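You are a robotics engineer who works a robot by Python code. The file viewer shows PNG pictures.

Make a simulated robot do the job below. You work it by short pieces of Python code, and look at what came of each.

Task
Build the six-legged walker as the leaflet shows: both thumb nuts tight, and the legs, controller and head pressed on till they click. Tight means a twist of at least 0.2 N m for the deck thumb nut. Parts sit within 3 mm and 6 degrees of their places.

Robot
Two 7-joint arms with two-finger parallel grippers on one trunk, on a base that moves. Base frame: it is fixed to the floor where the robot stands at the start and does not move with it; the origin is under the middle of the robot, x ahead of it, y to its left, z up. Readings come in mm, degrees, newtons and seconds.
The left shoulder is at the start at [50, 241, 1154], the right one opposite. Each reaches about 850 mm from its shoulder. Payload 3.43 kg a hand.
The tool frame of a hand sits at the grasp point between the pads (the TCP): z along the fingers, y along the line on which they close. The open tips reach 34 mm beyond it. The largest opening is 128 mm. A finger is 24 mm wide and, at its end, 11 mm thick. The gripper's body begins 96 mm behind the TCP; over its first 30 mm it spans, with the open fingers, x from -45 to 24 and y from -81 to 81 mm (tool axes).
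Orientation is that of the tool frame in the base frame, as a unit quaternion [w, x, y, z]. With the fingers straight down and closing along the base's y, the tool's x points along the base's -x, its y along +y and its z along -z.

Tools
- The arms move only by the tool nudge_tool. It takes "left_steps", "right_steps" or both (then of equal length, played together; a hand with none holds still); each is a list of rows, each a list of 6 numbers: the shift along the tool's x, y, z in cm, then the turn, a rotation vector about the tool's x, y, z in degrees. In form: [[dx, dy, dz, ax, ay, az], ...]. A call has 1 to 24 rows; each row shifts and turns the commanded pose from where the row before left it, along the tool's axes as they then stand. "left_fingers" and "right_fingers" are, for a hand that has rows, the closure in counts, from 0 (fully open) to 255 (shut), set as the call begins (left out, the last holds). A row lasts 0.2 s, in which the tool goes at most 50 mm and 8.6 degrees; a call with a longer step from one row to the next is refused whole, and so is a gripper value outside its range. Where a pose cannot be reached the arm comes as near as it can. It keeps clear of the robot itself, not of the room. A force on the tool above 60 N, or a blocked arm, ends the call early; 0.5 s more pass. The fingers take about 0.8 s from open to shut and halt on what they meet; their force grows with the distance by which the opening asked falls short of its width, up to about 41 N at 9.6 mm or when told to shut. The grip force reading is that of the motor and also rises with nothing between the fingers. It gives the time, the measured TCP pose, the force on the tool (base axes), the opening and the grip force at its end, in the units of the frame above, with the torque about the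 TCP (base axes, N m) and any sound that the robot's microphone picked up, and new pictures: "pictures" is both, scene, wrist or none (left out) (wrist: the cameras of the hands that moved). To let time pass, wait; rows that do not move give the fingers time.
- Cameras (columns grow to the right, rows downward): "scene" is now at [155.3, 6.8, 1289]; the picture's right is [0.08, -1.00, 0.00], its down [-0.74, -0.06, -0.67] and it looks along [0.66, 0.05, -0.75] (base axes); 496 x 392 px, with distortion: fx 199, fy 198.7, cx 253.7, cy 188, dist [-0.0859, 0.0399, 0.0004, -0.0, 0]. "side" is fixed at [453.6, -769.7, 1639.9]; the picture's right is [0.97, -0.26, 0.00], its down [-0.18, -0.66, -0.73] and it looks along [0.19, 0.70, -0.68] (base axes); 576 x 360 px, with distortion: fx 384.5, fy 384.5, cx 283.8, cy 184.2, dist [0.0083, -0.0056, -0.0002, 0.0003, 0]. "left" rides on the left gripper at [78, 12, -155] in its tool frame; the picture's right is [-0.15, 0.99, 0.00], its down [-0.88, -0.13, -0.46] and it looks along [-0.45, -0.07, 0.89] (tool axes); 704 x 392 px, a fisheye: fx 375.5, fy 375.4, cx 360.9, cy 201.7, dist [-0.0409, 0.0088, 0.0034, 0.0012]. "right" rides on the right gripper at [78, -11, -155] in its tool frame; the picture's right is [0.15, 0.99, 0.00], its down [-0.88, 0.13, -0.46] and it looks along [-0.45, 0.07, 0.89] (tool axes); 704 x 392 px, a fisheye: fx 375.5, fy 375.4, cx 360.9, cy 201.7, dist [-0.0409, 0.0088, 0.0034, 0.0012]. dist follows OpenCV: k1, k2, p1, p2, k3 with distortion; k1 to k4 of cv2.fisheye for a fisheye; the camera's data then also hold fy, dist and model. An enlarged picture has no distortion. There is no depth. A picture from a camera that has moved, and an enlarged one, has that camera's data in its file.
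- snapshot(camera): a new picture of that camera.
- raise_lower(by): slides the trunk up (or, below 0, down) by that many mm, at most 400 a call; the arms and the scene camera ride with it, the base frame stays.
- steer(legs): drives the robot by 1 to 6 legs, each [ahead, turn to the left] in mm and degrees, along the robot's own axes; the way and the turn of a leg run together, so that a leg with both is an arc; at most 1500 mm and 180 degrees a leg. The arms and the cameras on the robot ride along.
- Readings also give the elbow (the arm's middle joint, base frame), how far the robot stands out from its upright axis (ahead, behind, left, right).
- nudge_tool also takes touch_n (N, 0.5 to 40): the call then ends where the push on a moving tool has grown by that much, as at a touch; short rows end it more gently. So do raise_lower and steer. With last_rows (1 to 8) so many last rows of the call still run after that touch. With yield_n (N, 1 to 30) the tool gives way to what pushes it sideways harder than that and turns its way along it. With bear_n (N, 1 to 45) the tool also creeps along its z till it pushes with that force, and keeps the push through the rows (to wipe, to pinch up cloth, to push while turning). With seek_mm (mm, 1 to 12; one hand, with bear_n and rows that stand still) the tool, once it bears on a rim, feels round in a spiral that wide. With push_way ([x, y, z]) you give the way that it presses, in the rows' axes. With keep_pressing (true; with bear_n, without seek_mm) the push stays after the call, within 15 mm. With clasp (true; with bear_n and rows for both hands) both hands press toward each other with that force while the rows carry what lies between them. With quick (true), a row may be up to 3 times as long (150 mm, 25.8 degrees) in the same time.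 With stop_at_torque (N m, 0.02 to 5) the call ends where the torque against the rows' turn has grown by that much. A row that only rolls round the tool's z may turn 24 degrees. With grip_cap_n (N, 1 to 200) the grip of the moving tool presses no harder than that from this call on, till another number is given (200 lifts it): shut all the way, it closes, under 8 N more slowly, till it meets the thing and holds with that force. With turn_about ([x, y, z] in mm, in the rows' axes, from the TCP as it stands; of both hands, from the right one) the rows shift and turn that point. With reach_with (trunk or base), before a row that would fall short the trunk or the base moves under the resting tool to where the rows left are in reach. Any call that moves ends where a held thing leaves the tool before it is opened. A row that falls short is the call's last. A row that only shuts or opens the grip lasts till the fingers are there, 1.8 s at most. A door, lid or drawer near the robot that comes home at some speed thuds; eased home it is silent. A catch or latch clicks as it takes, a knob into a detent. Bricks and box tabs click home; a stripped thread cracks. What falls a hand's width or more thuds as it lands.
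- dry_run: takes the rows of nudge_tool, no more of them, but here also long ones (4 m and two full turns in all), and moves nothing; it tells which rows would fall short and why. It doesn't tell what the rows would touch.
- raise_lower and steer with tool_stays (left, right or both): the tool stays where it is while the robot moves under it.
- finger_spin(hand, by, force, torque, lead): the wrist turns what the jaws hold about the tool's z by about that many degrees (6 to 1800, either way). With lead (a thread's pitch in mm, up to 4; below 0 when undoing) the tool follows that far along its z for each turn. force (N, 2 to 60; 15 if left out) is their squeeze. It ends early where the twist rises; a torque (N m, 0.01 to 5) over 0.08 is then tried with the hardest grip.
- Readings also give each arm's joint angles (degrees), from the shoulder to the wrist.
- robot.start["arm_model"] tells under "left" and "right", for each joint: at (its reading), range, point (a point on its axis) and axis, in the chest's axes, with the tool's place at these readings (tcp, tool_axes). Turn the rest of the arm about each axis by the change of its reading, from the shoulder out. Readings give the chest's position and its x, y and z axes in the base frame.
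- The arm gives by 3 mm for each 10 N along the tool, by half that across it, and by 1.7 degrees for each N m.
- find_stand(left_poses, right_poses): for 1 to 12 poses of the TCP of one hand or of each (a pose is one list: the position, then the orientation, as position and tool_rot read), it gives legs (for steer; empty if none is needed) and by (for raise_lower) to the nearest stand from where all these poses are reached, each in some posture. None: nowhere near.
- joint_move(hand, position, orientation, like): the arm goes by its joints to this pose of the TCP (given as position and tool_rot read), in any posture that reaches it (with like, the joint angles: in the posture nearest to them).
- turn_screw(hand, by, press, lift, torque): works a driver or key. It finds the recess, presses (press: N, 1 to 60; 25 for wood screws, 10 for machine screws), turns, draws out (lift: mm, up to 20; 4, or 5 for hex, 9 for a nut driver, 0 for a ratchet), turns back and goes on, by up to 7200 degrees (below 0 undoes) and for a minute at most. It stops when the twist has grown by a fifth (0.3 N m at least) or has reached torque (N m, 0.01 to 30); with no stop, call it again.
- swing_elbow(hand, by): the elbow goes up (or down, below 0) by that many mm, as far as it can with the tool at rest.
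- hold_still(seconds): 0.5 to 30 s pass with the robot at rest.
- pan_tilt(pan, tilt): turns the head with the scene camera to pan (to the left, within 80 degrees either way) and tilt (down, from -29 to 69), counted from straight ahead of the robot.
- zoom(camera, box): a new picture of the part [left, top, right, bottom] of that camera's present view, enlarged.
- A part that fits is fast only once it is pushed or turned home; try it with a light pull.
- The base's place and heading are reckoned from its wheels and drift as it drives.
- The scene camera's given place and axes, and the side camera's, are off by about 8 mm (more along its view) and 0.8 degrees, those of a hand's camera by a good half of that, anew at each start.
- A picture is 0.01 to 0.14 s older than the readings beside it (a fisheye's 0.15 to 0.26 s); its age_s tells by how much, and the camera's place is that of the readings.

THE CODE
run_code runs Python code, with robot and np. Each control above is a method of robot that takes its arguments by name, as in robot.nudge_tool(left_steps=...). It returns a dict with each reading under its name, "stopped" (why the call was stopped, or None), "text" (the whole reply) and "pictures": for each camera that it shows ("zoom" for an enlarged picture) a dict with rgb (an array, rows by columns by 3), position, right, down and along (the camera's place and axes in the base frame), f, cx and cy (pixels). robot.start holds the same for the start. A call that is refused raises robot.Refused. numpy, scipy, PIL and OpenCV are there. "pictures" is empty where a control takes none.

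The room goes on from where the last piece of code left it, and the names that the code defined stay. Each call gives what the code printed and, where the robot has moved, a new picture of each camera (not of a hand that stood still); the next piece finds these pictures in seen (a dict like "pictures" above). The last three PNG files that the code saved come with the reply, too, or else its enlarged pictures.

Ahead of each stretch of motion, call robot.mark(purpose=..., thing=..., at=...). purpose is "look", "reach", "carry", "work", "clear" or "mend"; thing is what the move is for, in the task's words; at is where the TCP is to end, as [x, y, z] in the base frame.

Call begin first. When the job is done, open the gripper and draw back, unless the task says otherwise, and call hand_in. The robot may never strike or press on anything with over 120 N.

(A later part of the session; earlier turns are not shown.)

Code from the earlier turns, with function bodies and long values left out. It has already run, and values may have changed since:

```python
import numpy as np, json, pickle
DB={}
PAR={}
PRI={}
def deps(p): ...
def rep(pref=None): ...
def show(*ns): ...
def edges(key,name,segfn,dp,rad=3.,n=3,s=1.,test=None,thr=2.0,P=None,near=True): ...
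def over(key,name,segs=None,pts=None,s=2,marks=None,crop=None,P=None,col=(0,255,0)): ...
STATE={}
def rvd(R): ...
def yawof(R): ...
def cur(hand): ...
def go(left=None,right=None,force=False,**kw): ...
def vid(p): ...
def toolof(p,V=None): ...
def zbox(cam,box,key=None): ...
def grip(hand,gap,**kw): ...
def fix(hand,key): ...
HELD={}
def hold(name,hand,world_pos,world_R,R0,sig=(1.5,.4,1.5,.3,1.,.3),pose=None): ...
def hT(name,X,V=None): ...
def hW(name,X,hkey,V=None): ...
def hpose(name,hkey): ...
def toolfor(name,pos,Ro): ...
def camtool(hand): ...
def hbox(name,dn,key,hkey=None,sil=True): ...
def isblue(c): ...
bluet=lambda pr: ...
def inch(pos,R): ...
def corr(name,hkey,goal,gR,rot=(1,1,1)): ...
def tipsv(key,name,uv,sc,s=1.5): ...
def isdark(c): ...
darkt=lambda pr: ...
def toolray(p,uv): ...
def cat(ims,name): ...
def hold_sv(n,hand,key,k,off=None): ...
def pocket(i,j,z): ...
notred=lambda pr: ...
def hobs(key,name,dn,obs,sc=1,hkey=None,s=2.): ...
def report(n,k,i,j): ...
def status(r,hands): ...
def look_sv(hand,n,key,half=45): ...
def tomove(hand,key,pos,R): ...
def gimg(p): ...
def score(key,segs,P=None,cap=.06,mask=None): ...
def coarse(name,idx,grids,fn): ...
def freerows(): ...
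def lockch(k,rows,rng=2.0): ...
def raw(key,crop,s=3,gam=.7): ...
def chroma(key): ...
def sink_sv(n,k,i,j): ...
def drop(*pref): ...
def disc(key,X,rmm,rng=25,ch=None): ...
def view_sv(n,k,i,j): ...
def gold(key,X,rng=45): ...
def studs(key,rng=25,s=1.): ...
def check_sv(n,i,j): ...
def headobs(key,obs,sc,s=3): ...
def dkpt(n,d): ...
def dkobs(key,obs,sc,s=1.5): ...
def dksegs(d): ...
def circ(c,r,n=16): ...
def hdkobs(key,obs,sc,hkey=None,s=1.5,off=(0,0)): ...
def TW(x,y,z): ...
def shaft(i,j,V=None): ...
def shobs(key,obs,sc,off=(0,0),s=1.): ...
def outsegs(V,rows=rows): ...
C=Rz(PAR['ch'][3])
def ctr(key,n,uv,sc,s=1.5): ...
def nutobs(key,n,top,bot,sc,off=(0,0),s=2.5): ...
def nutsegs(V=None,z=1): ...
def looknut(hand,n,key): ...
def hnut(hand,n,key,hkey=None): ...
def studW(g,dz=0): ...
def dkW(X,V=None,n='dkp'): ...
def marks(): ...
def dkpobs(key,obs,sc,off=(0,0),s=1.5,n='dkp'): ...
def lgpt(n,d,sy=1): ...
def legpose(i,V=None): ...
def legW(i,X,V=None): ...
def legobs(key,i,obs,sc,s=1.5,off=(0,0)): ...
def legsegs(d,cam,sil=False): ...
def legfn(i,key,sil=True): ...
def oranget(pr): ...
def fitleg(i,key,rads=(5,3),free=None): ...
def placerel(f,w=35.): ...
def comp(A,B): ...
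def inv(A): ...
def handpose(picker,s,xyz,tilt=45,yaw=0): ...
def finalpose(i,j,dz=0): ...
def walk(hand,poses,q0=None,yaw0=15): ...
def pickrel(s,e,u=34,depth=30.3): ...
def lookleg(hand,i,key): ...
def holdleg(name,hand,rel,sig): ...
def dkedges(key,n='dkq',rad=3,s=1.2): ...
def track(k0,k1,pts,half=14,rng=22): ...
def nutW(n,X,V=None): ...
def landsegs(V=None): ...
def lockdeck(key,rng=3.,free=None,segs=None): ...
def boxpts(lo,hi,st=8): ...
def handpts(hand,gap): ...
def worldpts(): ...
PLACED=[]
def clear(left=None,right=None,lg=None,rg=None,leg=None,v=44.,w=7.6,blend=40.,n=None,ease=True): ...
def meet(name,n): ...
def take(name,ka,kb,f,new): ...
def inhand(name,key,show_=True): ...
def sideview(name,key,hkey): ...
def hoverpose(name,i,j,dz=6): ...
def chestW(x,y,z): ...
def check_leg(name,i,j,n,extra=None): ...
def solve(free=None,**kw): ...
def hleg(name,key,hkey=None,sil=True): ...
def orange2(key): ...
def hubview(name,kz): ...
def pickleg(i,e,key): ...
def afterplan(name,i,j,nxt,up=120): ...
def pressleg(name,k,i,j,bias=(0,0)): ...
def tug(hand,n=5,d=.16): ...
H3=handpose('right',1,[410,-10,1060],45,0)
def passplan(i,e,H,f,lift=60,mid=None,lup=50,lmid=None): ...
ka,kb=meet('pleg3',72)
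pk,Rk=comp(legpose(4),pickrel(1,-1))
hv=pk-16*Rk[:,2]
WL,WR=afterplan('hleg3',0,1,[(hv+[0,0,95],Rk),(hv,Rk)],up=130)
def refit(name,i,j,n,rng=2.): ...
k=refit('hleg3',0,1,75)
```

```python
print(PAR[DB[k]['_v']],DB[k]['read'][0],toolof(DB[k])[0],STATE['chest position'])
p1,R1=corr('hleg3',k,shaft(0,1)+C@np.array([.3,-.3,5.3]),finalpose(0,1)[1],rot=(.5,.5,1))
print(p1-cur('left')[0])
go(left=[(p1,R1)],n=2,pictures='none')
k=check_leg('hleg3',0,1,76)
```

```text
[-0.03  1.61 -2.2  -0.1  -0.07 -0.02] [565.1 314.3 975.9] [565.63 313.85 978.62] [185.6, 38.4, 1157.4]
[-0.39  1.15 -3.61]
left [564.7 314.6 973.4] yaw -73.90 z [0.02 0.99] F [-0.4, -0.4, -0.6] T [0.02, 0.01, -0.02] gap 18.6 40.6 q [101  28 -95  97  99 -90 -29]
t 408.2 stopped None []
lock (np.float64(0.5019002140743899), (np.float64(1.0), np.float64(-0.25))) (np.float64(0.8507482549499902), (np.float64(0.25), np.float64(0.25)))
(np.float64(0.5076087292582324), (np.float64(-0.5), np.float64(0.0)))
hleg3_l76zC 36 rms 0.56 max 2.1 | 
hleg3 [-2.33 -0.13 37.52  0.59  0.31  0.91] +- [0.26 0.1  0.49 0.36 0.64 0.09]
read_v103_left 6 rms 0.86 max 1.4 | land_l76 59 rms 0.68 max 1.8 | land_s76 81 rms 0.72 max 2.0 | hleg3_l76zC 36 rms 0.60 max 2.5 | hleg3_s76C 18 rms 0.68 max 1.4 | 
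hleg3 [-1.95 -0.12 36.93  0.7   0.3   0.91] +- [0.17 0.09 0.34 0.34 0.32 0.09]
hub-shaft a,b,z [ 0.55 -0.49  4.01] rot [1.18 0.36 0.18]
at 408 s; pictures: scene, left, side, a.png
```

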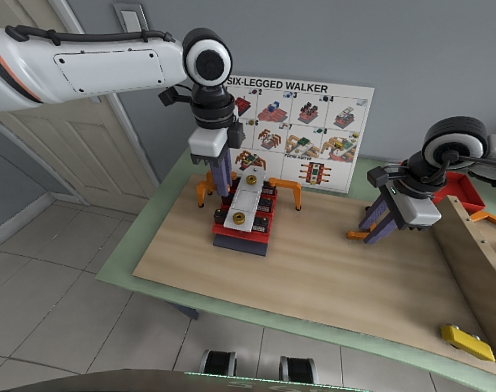

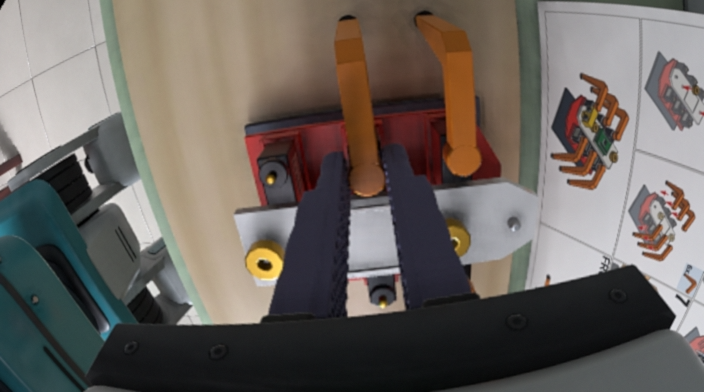

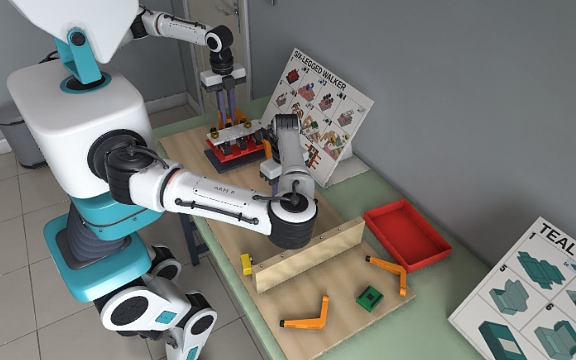

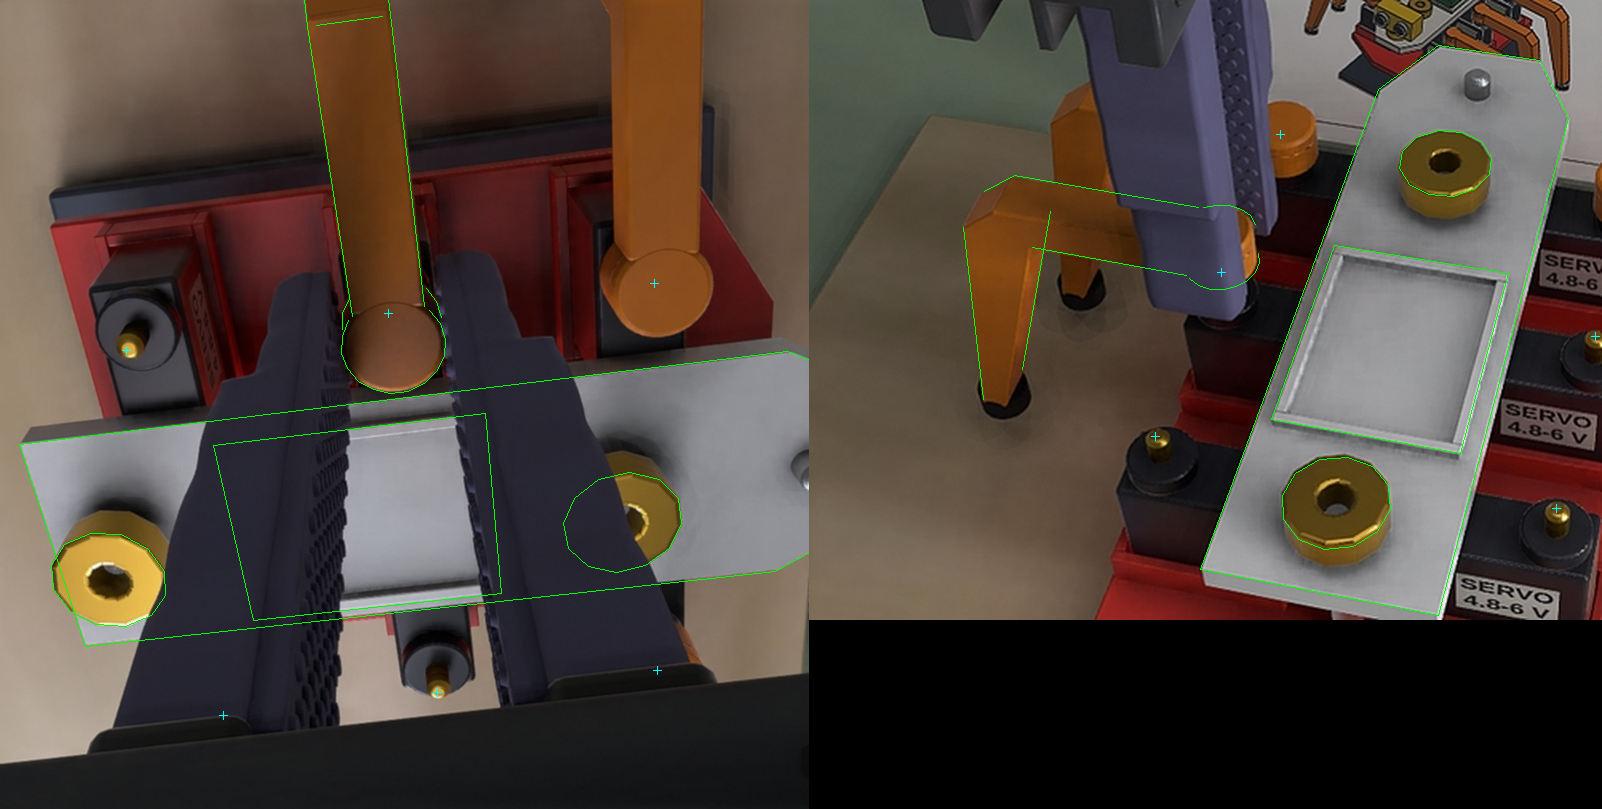

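```python
ok=pressleg('hleg3',k,0,1,(.5,0))
k=check_leg('hleg3',0,1,77)
lookleg('right',4,'r77').save('b.png')
```

```text
left [564.8 317.3 969.2] yaw -74.31 z [ 0.57 -0.  ] F [0.4, 0.3, -0.5] T [0.0, 0.03, -0.02] gap 18.6 40.2 q [100  29 -95  97  99 -89 -30]
t 408.8 stopped None []
left [565.1 315.7 959.5] yaw -74.31 z [0.23 0.11] F [-2.5, -1.2, 3.0] T [-0.02, 0.13, -0.01] gap 18.6 41.0 q [ 99  29 -95  97  98 -89 -30]
t 412.6 stopped stopped in row 3 (left hand): it sank and bears again, or is held from two sides; the commanded pose is now the measured one ['the left tool went since the first touch: [0.0, -1.9, -7.8]', 'heard: snap']
sank 11.047830658827365
lock (np.float64(0.44926681514329975), (np.float64(0.0), np.float64(1.0))) (np.float64(0.8534535813752021), (np.float64(0.0), np.float64(0.5)))
(np.float64(0.5045293874564958), (np.float64(0.25), np.float64(0.0)))
hleg3_l77zC 34 rms 0.61 max 2.0 | 
hleg3 [-1.84 -0.16 37.1   0.69  0.39  0.97] +- [0.26 0.1  0.49 0.36 0.63 0.09]
read_v105_left 6 rms 0.78 max 1.3 | land_l77 62 rms 0.63 max 1.5 | land_s77 81 rms 0.72 max 2.0 | hleg3_l77zC 34 rms 0.63 max 2.1 | hleg3_s77C 17 rms 0.60 max 1.4 | 
hleg3 [-1.63 -0.13 36.73  0.63  0.46  0.97] +- [0.17 0.09 0.34 0.34 0.32 0.09]
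hub-shaft a,b,z [ 0.49 -0.58 -8.58] rot [ 0.46  0.39 -0.31]
(np.float64(0.4405883993706431), (np.float64(0.8999999999999977), np.float64(-1.5000000000000009)))
read_v107_right 6 rms 1.03 max 2.2 | leg4e_r77C 12 rms 0.71 max 1.2 | 
tool in leg [33.3  46.65  8.17]
at 413 s; pictures: scene, left, side, a.png, b.png
```

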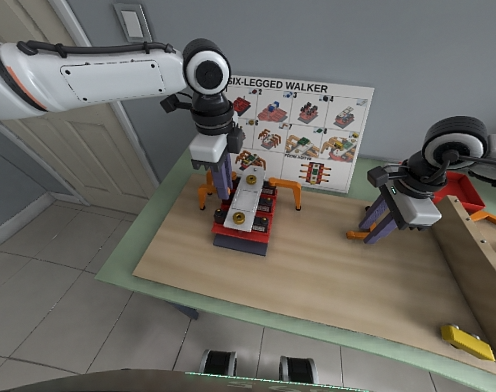

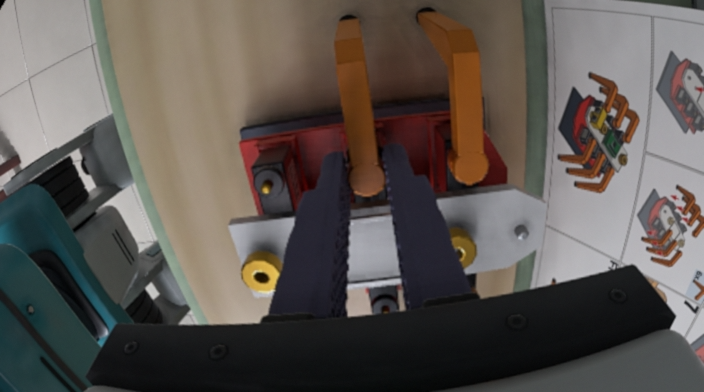

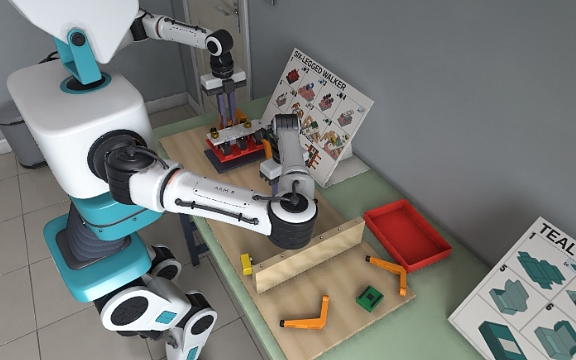

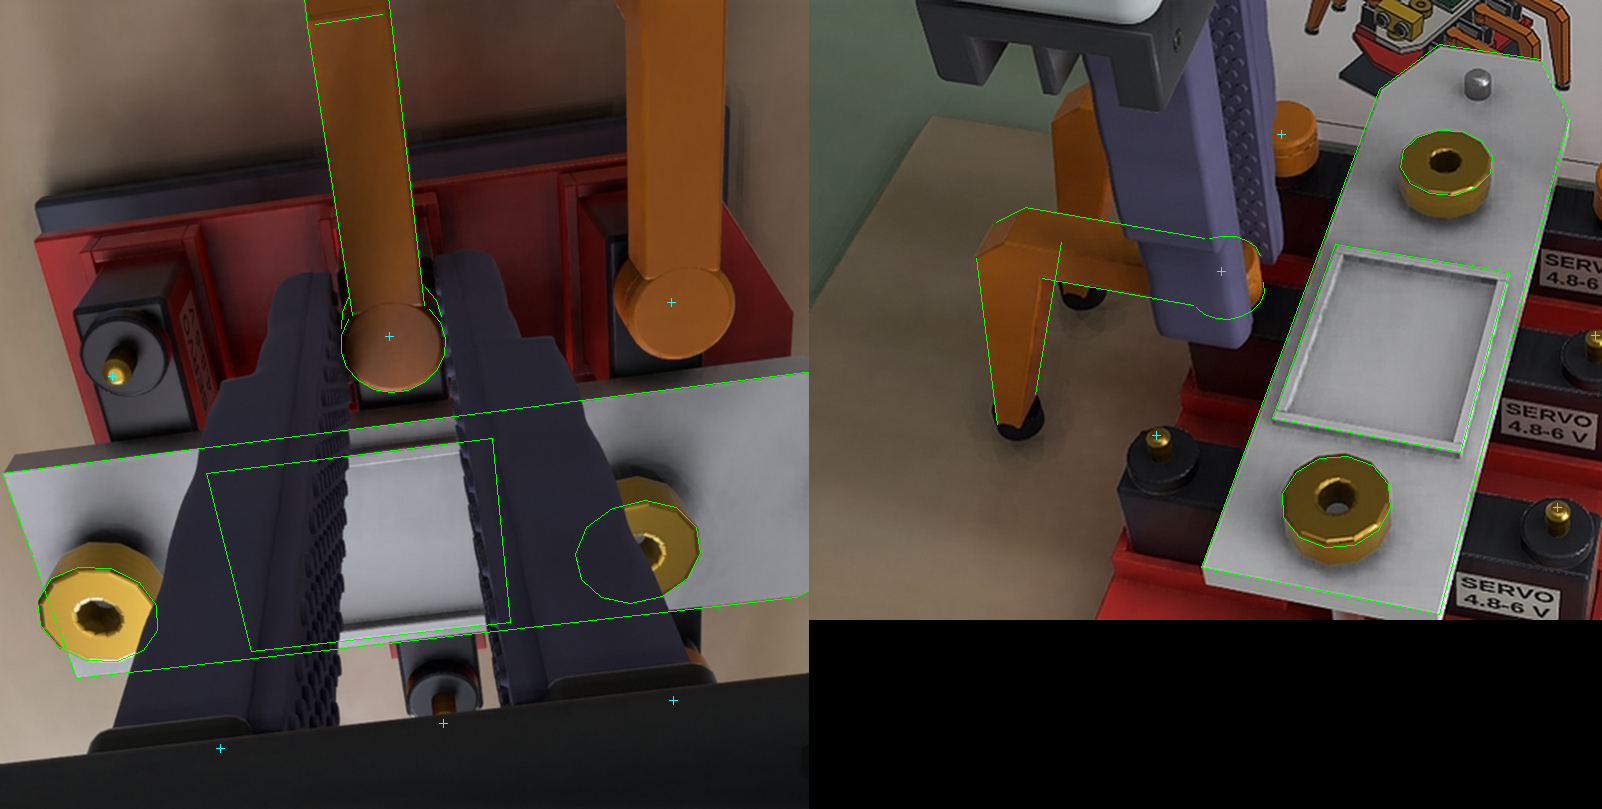

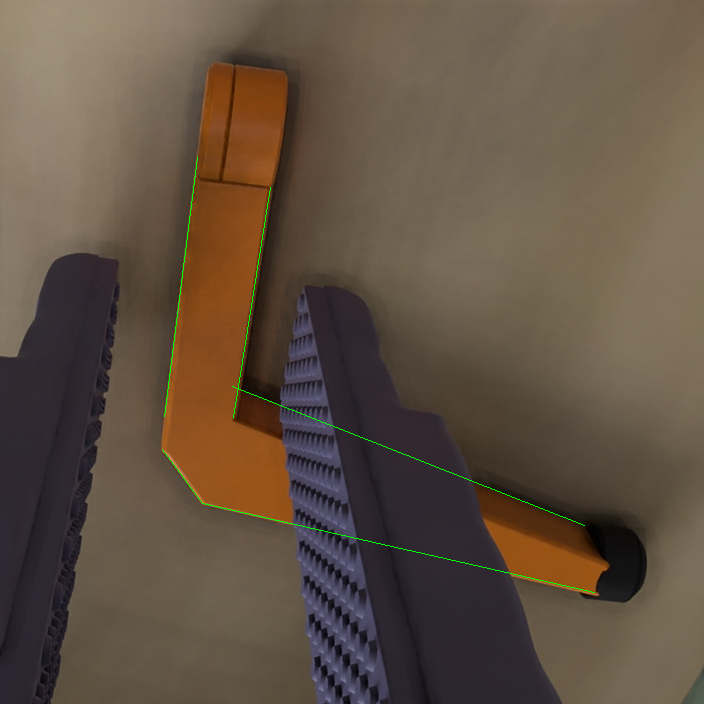

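```python
r=tug('left');assert r['stopped']
robot.mark(purpose='clear',thing='leg',at=(cur('left')[0]+[0,0,45]).tolist())
grip('left',29,pictures='none');PLACED.append((0,1))
lookleg('right',4,'r78')
pickleg(4,-1,'r78')
WR,WL=passplan(4,-1,H3,1,70);print(WR[-1][0],WL[-1][0])
clear(WL,WR,leg='pleg4',v=32,blend=30,lg=36);go(WL,WR,v=32,blend=30,dry=True)
```

```text
left [565.  315.7 959.5] yaw -74.47 z [0.39 0.14] F [-0.6, 0.0, -0.4] T [0.0, 0.02, -0.01] gap 18.6 40.7 q [ 99  29 -95  98  98 -89 -30]
t 413.8 stopped stopped in row 3 (left hand): the force on the tool changed by as much as was asked; the commanded pose now lies on the row's line, as far along as the tool got []
rose 0.0
left [566.6 316.4 960.2] yaw -74.47 z [0.39 0.14] F [-0.3, -0.2, -1.3] T [0.01, -0.03, 0.02] gap 28.8 0.0 q [ 99  29 -95  97  98 -89 -30]
t 414.6 stopped None []
(np.float64(0.4262713394052983), (np.float64(0.8999999999999977), np.float64(-1.200000000000001)))
read_v108_right 6 rms 0.68 max 1.4 | leg4e_r78C 12 rms 0.67 max 1.1 | 
tool in leg [33.58 46.16  8.  ]
right [661.4 -21.9 869.1] yaw -64.57 z [-0.79  2.4 ] F [0.4, 0.6, -0.6] T [0.0, 0.01, -0.02] gap 29.8 0.1 q [ 79  58 -86 114 -96  85 -36]
t 415.7 stopped None []
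right [661.4 -21.8 869. ] yaw -64.57 z [-0.79  2.4 ] F [-0.4, -0.2, -0.2] T [-0.02, -0.02, -0.02] gap 11.9 41.1 q [ 79  58 -86 114 -97  85 -36]
t 416.5 stopped None []
[ 540.67  165.43 1085.74] [ 541.76  247.21 1117.28]
hands [195, 195, 194, 184, 165, 150, 139, 133, 129, 128, 119, 101, 85, 70, 57, 40, 29, 25]
L-world [2, 20, 39, 46, 52, 58, 64, 69, 74, 80, 87, 94, 101, 108, 116, 124, 130, 132]
R-world [117, 128, 132, 124, 111, 99, 88, 79, 75, 75, 80, 88, 93, 97, 103, 99, 97, 97]
board [6, 29, 58, 71, 76, 80, 85, 90, 96, 102, 109, 116, 124, 132, 142, 152, 160, 163]
18 rows every row is in reach
left sim [101.32  49.56 -80.03 109.92 124.52 -64.61  60.81] 0.001225728845663944
right sim [100.11  49.56 -82.89 118.9  -60.86  57.35  67.28] 0.000869167078756308
at 417 s; pictures: scene, right, left, side, 490_zoom.png
```

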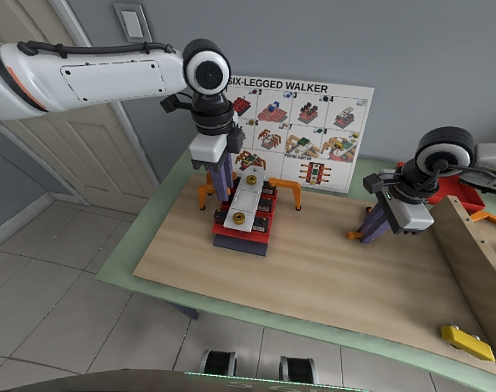

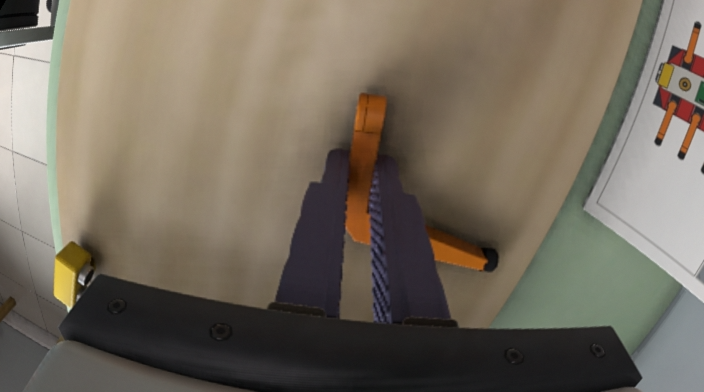

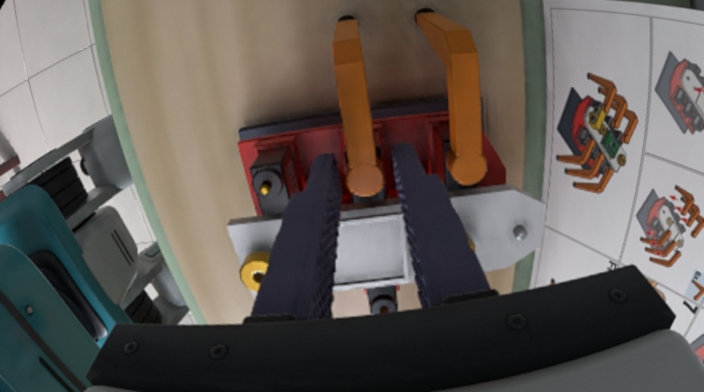

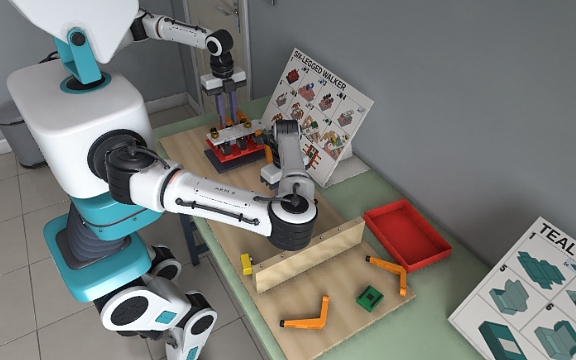

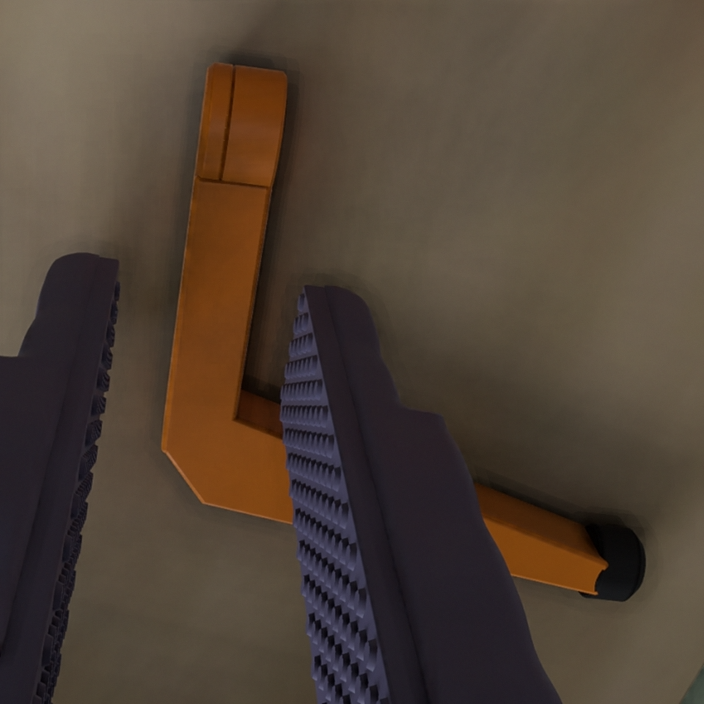

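```python
robot.mark(purpose='carry',thing='leg',at=WR[-1][0].tolist())
r=go(WL,WR,v=32,blend=30,lg=36)
ka,kb=meet('pleg4',79)
```

```text
left [ 541.8  246.1 1118.2] yaw 23.71 z [ 16.19 -36.9 ] F [-0.4, 0.4, 0.6] T [-0.03, -0.01, -0.01] gap 35.8 0.0 q [106  50 -86 110 128 -62  59]
right [ 540.7  165.3 1085.9] yaw -156.24 z [-16.34  37.04] F [0.3, 0.3, -0.7] T [0.01, -0.01, 0.0] gap 11.7 40.6 q [ 93  49 -75 119 -65  62  70]
t 420.6 stopped None []
(np.float64(0.4425127920761299), (np.float64(0.3999999999999986), np.float64(1.5999999999999988)))
read_v109_right 6 rms 0.52 max 0.7 | read_v110_left 6 rms 0.46 max 0.7 | pleg4_r79aC 26 rms 1.27 max 2.3 | pleg4_l79bC 22 rms 0.37 max 1.2 | pleg4_s79mC 24 rms 0.75 max 1.8 | 
pleg4 [33.97  6.16 29.06  1.04 -0.51  0.02] +- [0.34 0.07 0.47 0.25 0.29 0.23]
taker in leg [-0.39 -1.8  81.11] axis [-0.    0.01 -1.  ] x [ 1.   -0.01 -0.  ]
at 421 s; pictures: scene, right, left, side, a.png
```

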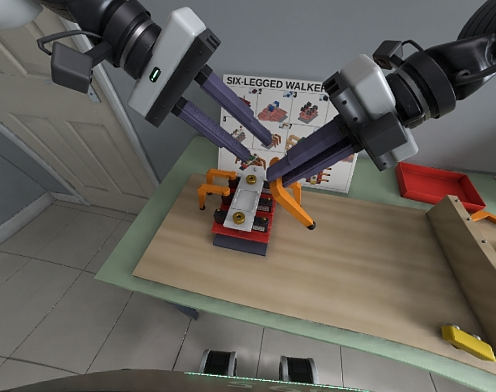

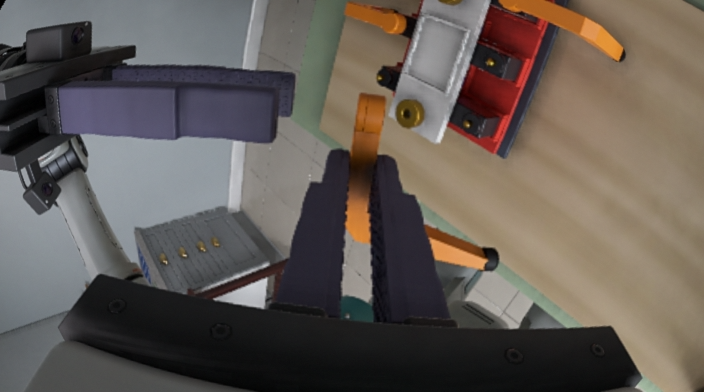

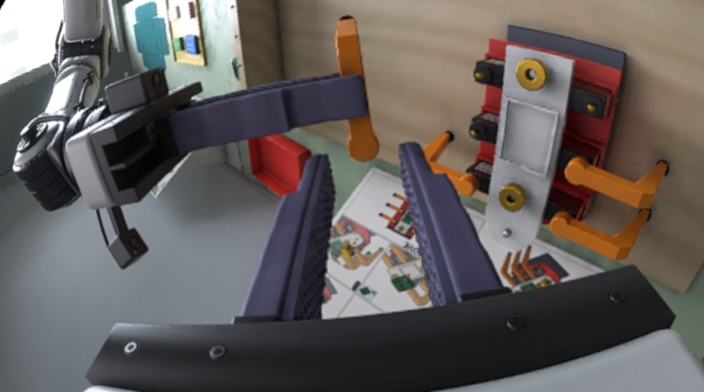

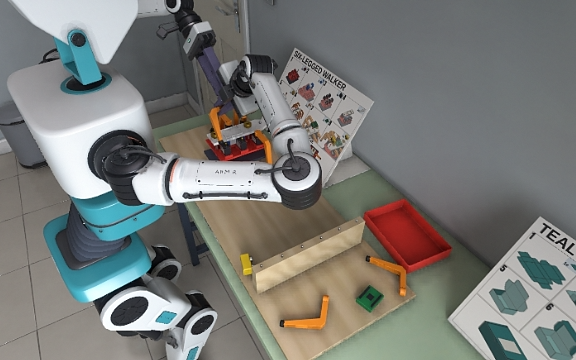

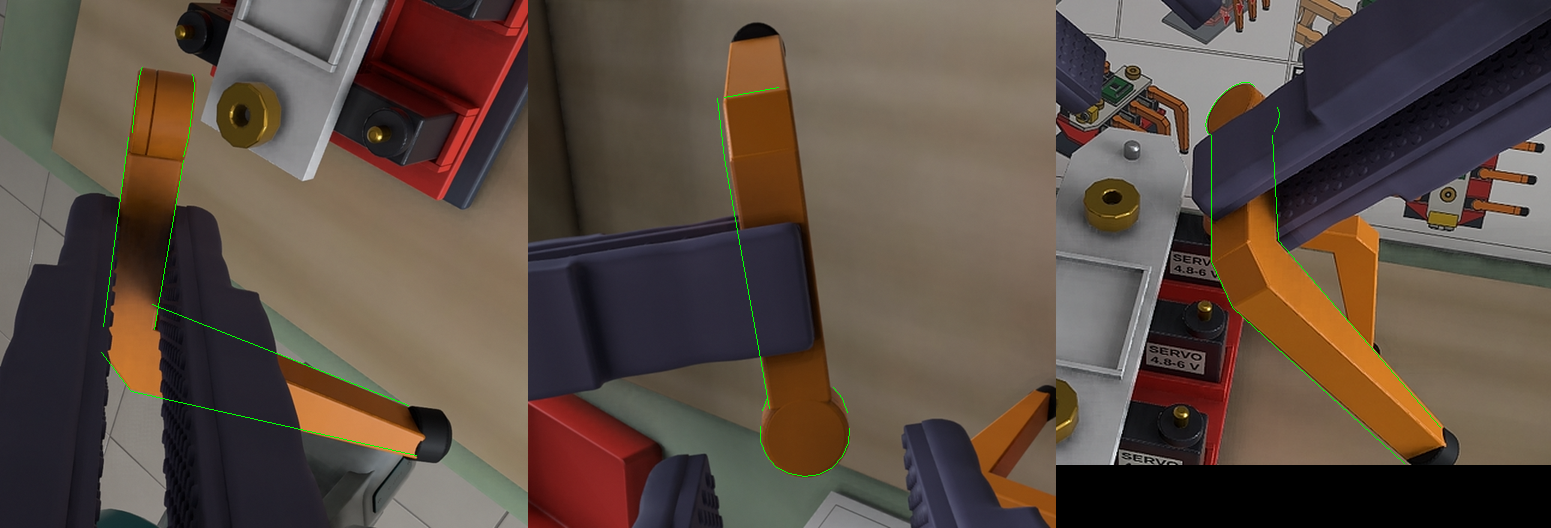

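```python
take('pleg4',ka,kb,1,'hleg4')
cat([inhand('hleg4','l80z')],'a.png')
pk,Rk=comp(legpose(5),pickrel(-1,-1));hv=pk-16*Rk[:,2]
WL,WR=afterplan('hleg4',-1,1,[(hv+[0,0,110],Rk),(hv,Rk)],up=130)
print(WL[-1][0],yawof(WL[-1][1]))
clear(WL,WR,leg='hleg4',v=32,blend=30);go(WL,WR,v=32,blend=30,dry=True)
```

```text
left [ 554.1  215.6 1085.4] yaw 24.18 z [ 15.99 -36.72] F [0.3, 0.4, -1.3] T [0.01, -0.02, 0.03] gap 35.8 0.0 q [104  45 -88 111 122 -57  63]
t 422.0 stopped None []
left [ 554.   216.  1085.3] yaw 24.12 z [ 16.05 -36.71] F [0.2, 1.1, 0.5] T [0.02, 0.02, -0.03] gap 18.8 41.0 q [104  45 -88 111 122 -57  63]
t 422.8 stopped None []
holder F [0.3, -1.4, -0.4]
right [ 540.8  165.1 1086. ] yaw -156.14 z [-16.37  37.02] F [0.6, 0.1, -0.4] T [0.0, -0.02, 0.01] gap 35.9 0.1 q [ 93  49 -74 119 -64  62  70]
t 423.6 stopped None []
left [ 554.   215.7 1085.3] yaw 24.12 z [ 16.05 -36.71] F [0.2, 0.0, 0.0] T [0.03, -0.01, -0.03] gap 18.8 41.0 q [104  45 -88 111 122 -57  63]
t None stopped None ['']
(np.float64(0.5414565386106459), (np.float64(0.0), np.float64(1.5)))
hleg4_l80zC 27 rms 0.69 max 1.6 | 
hleg4 [-1.11  0.04 38.23 -0.21 -1.36  1.02] +- [0.41 0.12 0.86 0.46 0.92 0.13]
[512.33 299.16 975.51] -73.92701359786399
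hands [8, 22, 54, 76, 103, 134, 169, 204, 241, 273, 300, 328, 357, 388, 418, 445, 471, 495, 514, 524, 524, 524, 525, 525]
L-world [90, 78, 70, 63, 54, 44, 38, 36, 34, 31, 28, 32, 42, 43, 49, 59, 66, 61, 47, 40, 39, 26, 12, 5]
R-world [118, 138, 160, 169, 174, 184, 199, 213, 195, 165, 136, 110, 88, 75, 68, 67, 65, 70, 89, 96, 93, 91, 85, 78]
board [155, 147, 142, 139, 136, 133, 131, 130, 129, 128, 129, 130, 132, 134, 137, 141, 145, 139, 129, 102, 75, 48, 27, 20]
24 rows every row is in reach
left sim [ 108.56   31.61 -101.05  109.58  104.21  -85.15  -21.92] 0.0027831252888916897
right sim [ 72.01 109.09 -83.76 107.36 -85.72  76.36 -41.61] 0.0014812590301666135
at 424 s; pictures: scene, right, left, side, a.png
```

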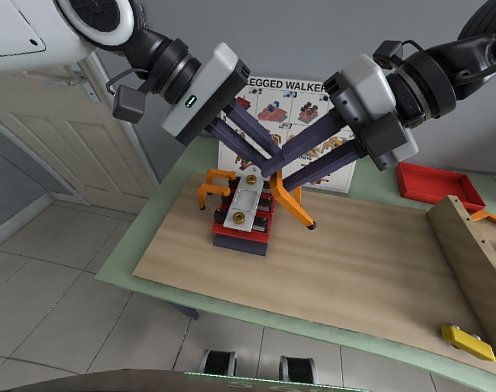

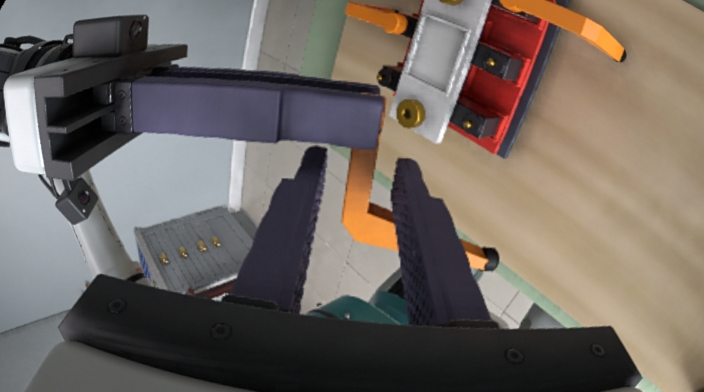

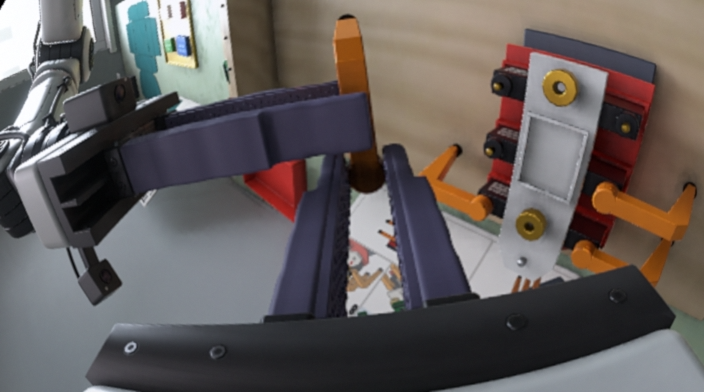

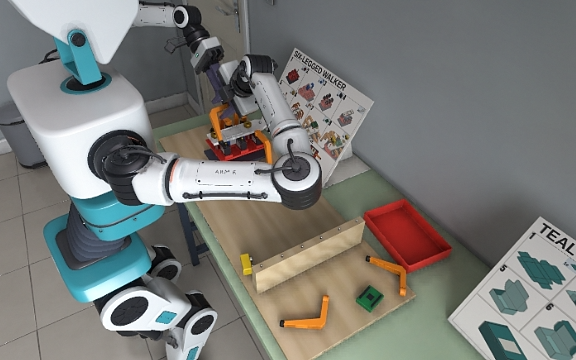

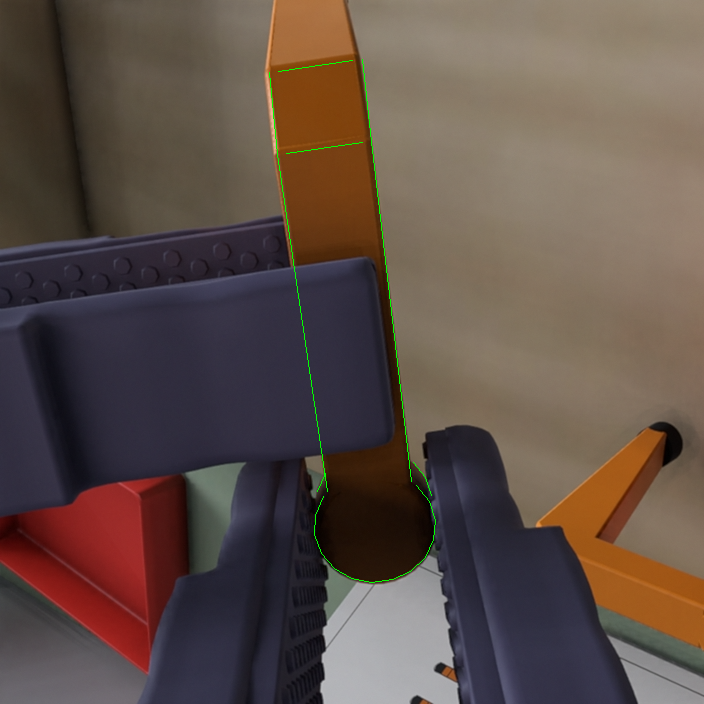

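```python
drop('hleg4');PAR['hleg4']=np.array([-1.4,-.05,37.,.5,.4,.95]);PRI['hleg4']=(PAR['hleg4'].copy(),np.array([.8,.3,.6,.4,.7,.6]))
WL,WR=afterplan('hleg4',-1,1,[(hv+[0,0,110],Rk),(hv,Rk)],up=125)
WL[-1]=(WL[-1][0]+C@np.array([.5,0,0]),WL[-1][1])
robot.mark(purpose='carry',thing='leg',at=(WL[-1][0]-[0,0,13]).tolist())
r=go(WL,WR,v=32,blend=30,rg=30)
k=check_leg('hleg4',-1,1,81)
lookleg('right',5,'r81').save('b.png')
```

```text
left [513.4 302.3 976.1] yaw -73.90 z [ 0.83 -0.05] F [-0.1, 0.4, 0.1] T [-0.02, 0.02, 0.01] gap 18.8 41.6 q [ 99  34 -91 110  98 -91 -21]
right [ 661.2 -367.8  886.1] yaw -116.92 z [0.76 2.48] F [-1.1, -0.2, -0.6] T [-0.05, 0.02, -0.02] gap 29.6 0.0 q [ 84 109 -93 107 -89  80 -42]
t 428.8 stopped None []
lock (np.float64(0.4837743734152421), (np.float64(-0.5), np.float64(1.5))) (np.float64(0.7482370223197389), (np.float64(0.0), np.float64(0.25)))
(np.float64(0.5210044593501104), (np.float64(0.5), np.float64(0.0)))
hleg4_l81zC 41 rms 0.56 max 1.6 | 
hleg4 [-1.15 -0.05 37.21  0.49  0.39  0.79] +- [0.25 0.09 0.49 0.36 0.64 0.09]
read_v113_left 6 rms 1.31 max 2.3 | land_l81 54 rms 0.70 max 1.8 | land_s81 60 rms 0.79 max 1.6 | hleg4_l81zC 41 rms 0.58 max 1.6 | hleg4_s81C 15 rms 0.56 max 1.0 | 
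hleg4 [-0.89 -0.06 36.73  0.62  0.27  0.79] +- [0.17 0.09 0.36 0.33 0.34 0.09]
hub-shaft a,b,z [1.62 0.83 7.62] rot [-0.12 -0.1   0.24]
(np.float64(0.4626431916138713), (np.float64(-0.6000000000000014), np.float64(-0.3000000000000016)))
read_v115_right 6 rms 0.73 max 1.3 | leg5e_r81C 14 rms 0.64 max 1.0 | 
tool in leg [ 34.16 -46.73   6.51]
at 429 s; pictures: scene, right, left, side, a.png, b.png
```

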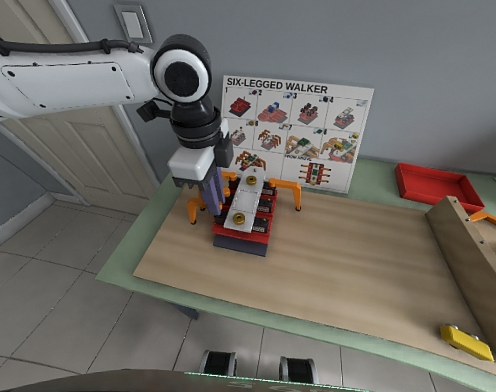

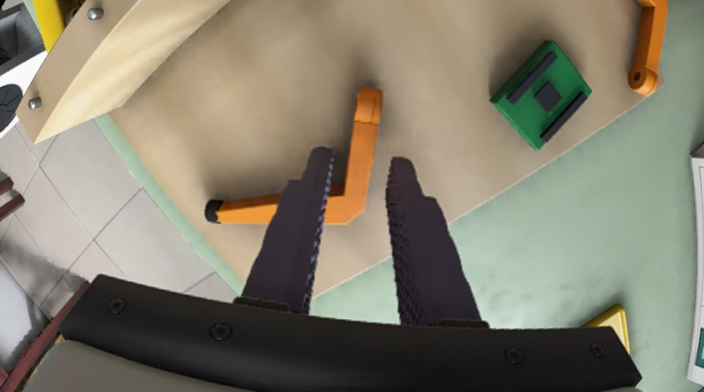

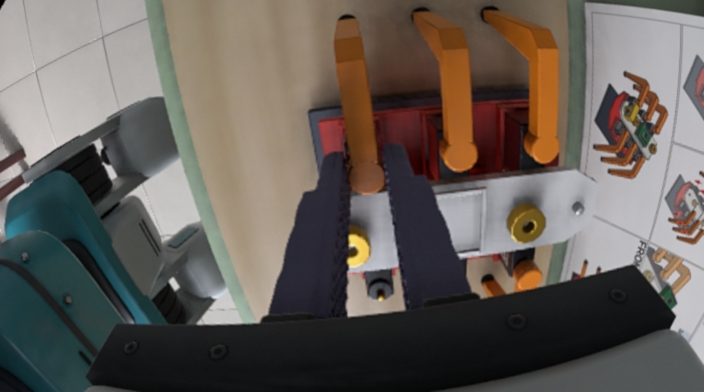

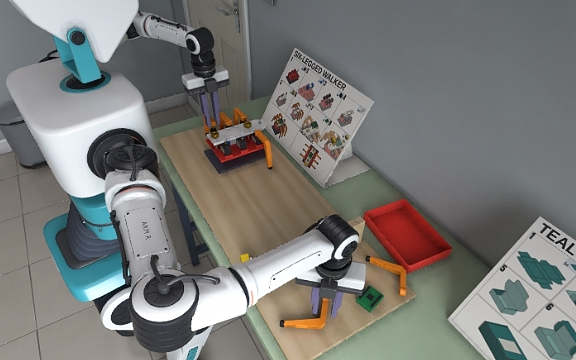

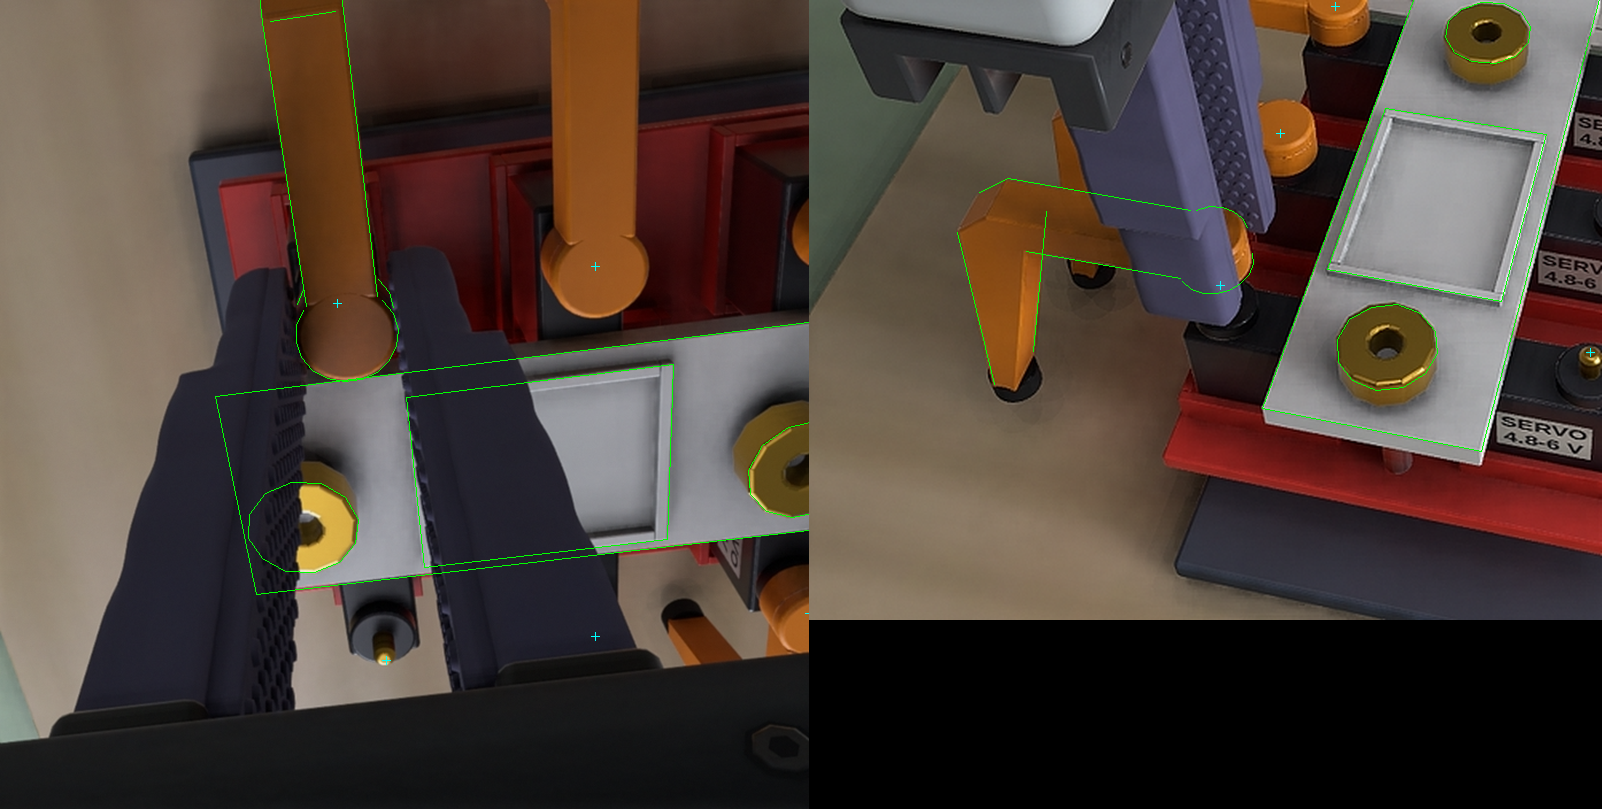

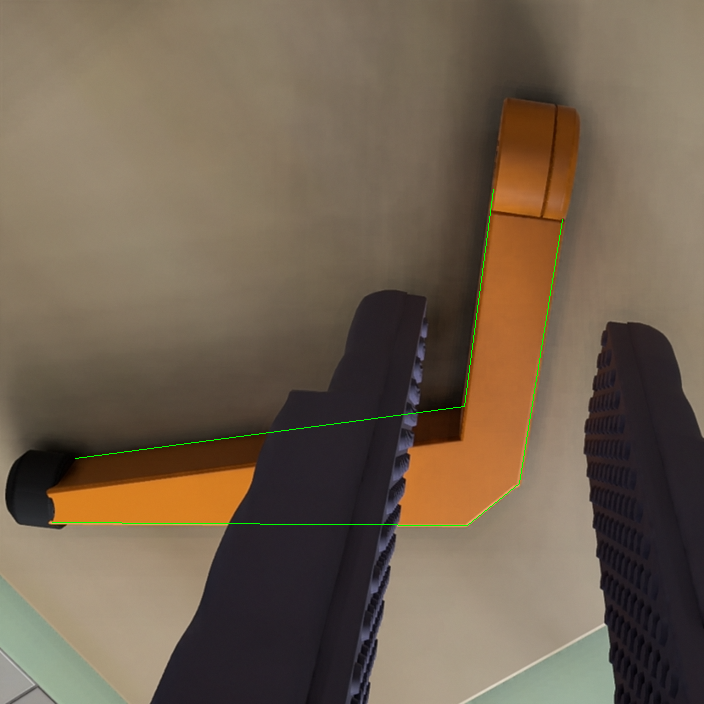

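```python
ok=pressleg('hleg4',k,-1,1,(.5,-.2))
k=check_leg('hleg4',-1,1,82)
```

```text
left [512.2 300.8 968.1] yaw -73.90 z [ 0.83 -0.05] F [-0.7, -0.1, -0.3] T [0.02, 0.0, -0.02] gap 18.8 40.9 q [ 98  34 -91 111  97 -90 -20]
t 429.5 stopped None []
left [512.2 299.9 960.8] yaw -73.90 z [0.62 0.25] F [-3.0, -1.6, 0.6] T [-0.01, -0.01, 0.03] gap 18.8 41.4 q [ 98  34 -91 111  96 -90 -20]
t 431.6 stopped stopped in row 3 (left hand): it sank and bears again, or is held from two sides; the commanded pose is now the measured one ['the left tool went since the first touch: [0.0, -0.2, -0.8]', 'heard: snap']
sank 8.883741419619355
lock (np.float64(0.43738476023421263), (np.float64(-0.75), np.float64(0.25))) (np.float64(0.7530909364864312), (np.float64(0.0), np.float64(0.5)))
(np.float64(0.5679677198658758), (np.float64(0.0), np.float64(0.0)))
hleg4_l82zC 38 rms 0.69 max 2.0 | 
hleg4 [-0.78 -0.01 36.79  0.57  0.32  0.72] +- [0.25 0.09 0.48 0.36 0.63 0.08]
read_v116_left 6 rms 0.60 max 1.0 | land_l82 49 rms 0.55 max 1.7 | land_s82 60 rms 0.81 max 1.5 | hleg4_l82zC 38 rms 0.69 max 2.1 | hleg4_s82C 18 rms 0.52 max 0.9 | 
hleg4 [-0.74  0.   36.64  0.58  0.13  0.71] +- [0.17 0.09 0.35 0.33 0.33 0.08]
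hub-shaft a,b,z [ 0.15 -0.16 -8.06] rot [ 0.2  -0.06  0.28]
at 432 s; pictures: scene, left, side, a.png
```

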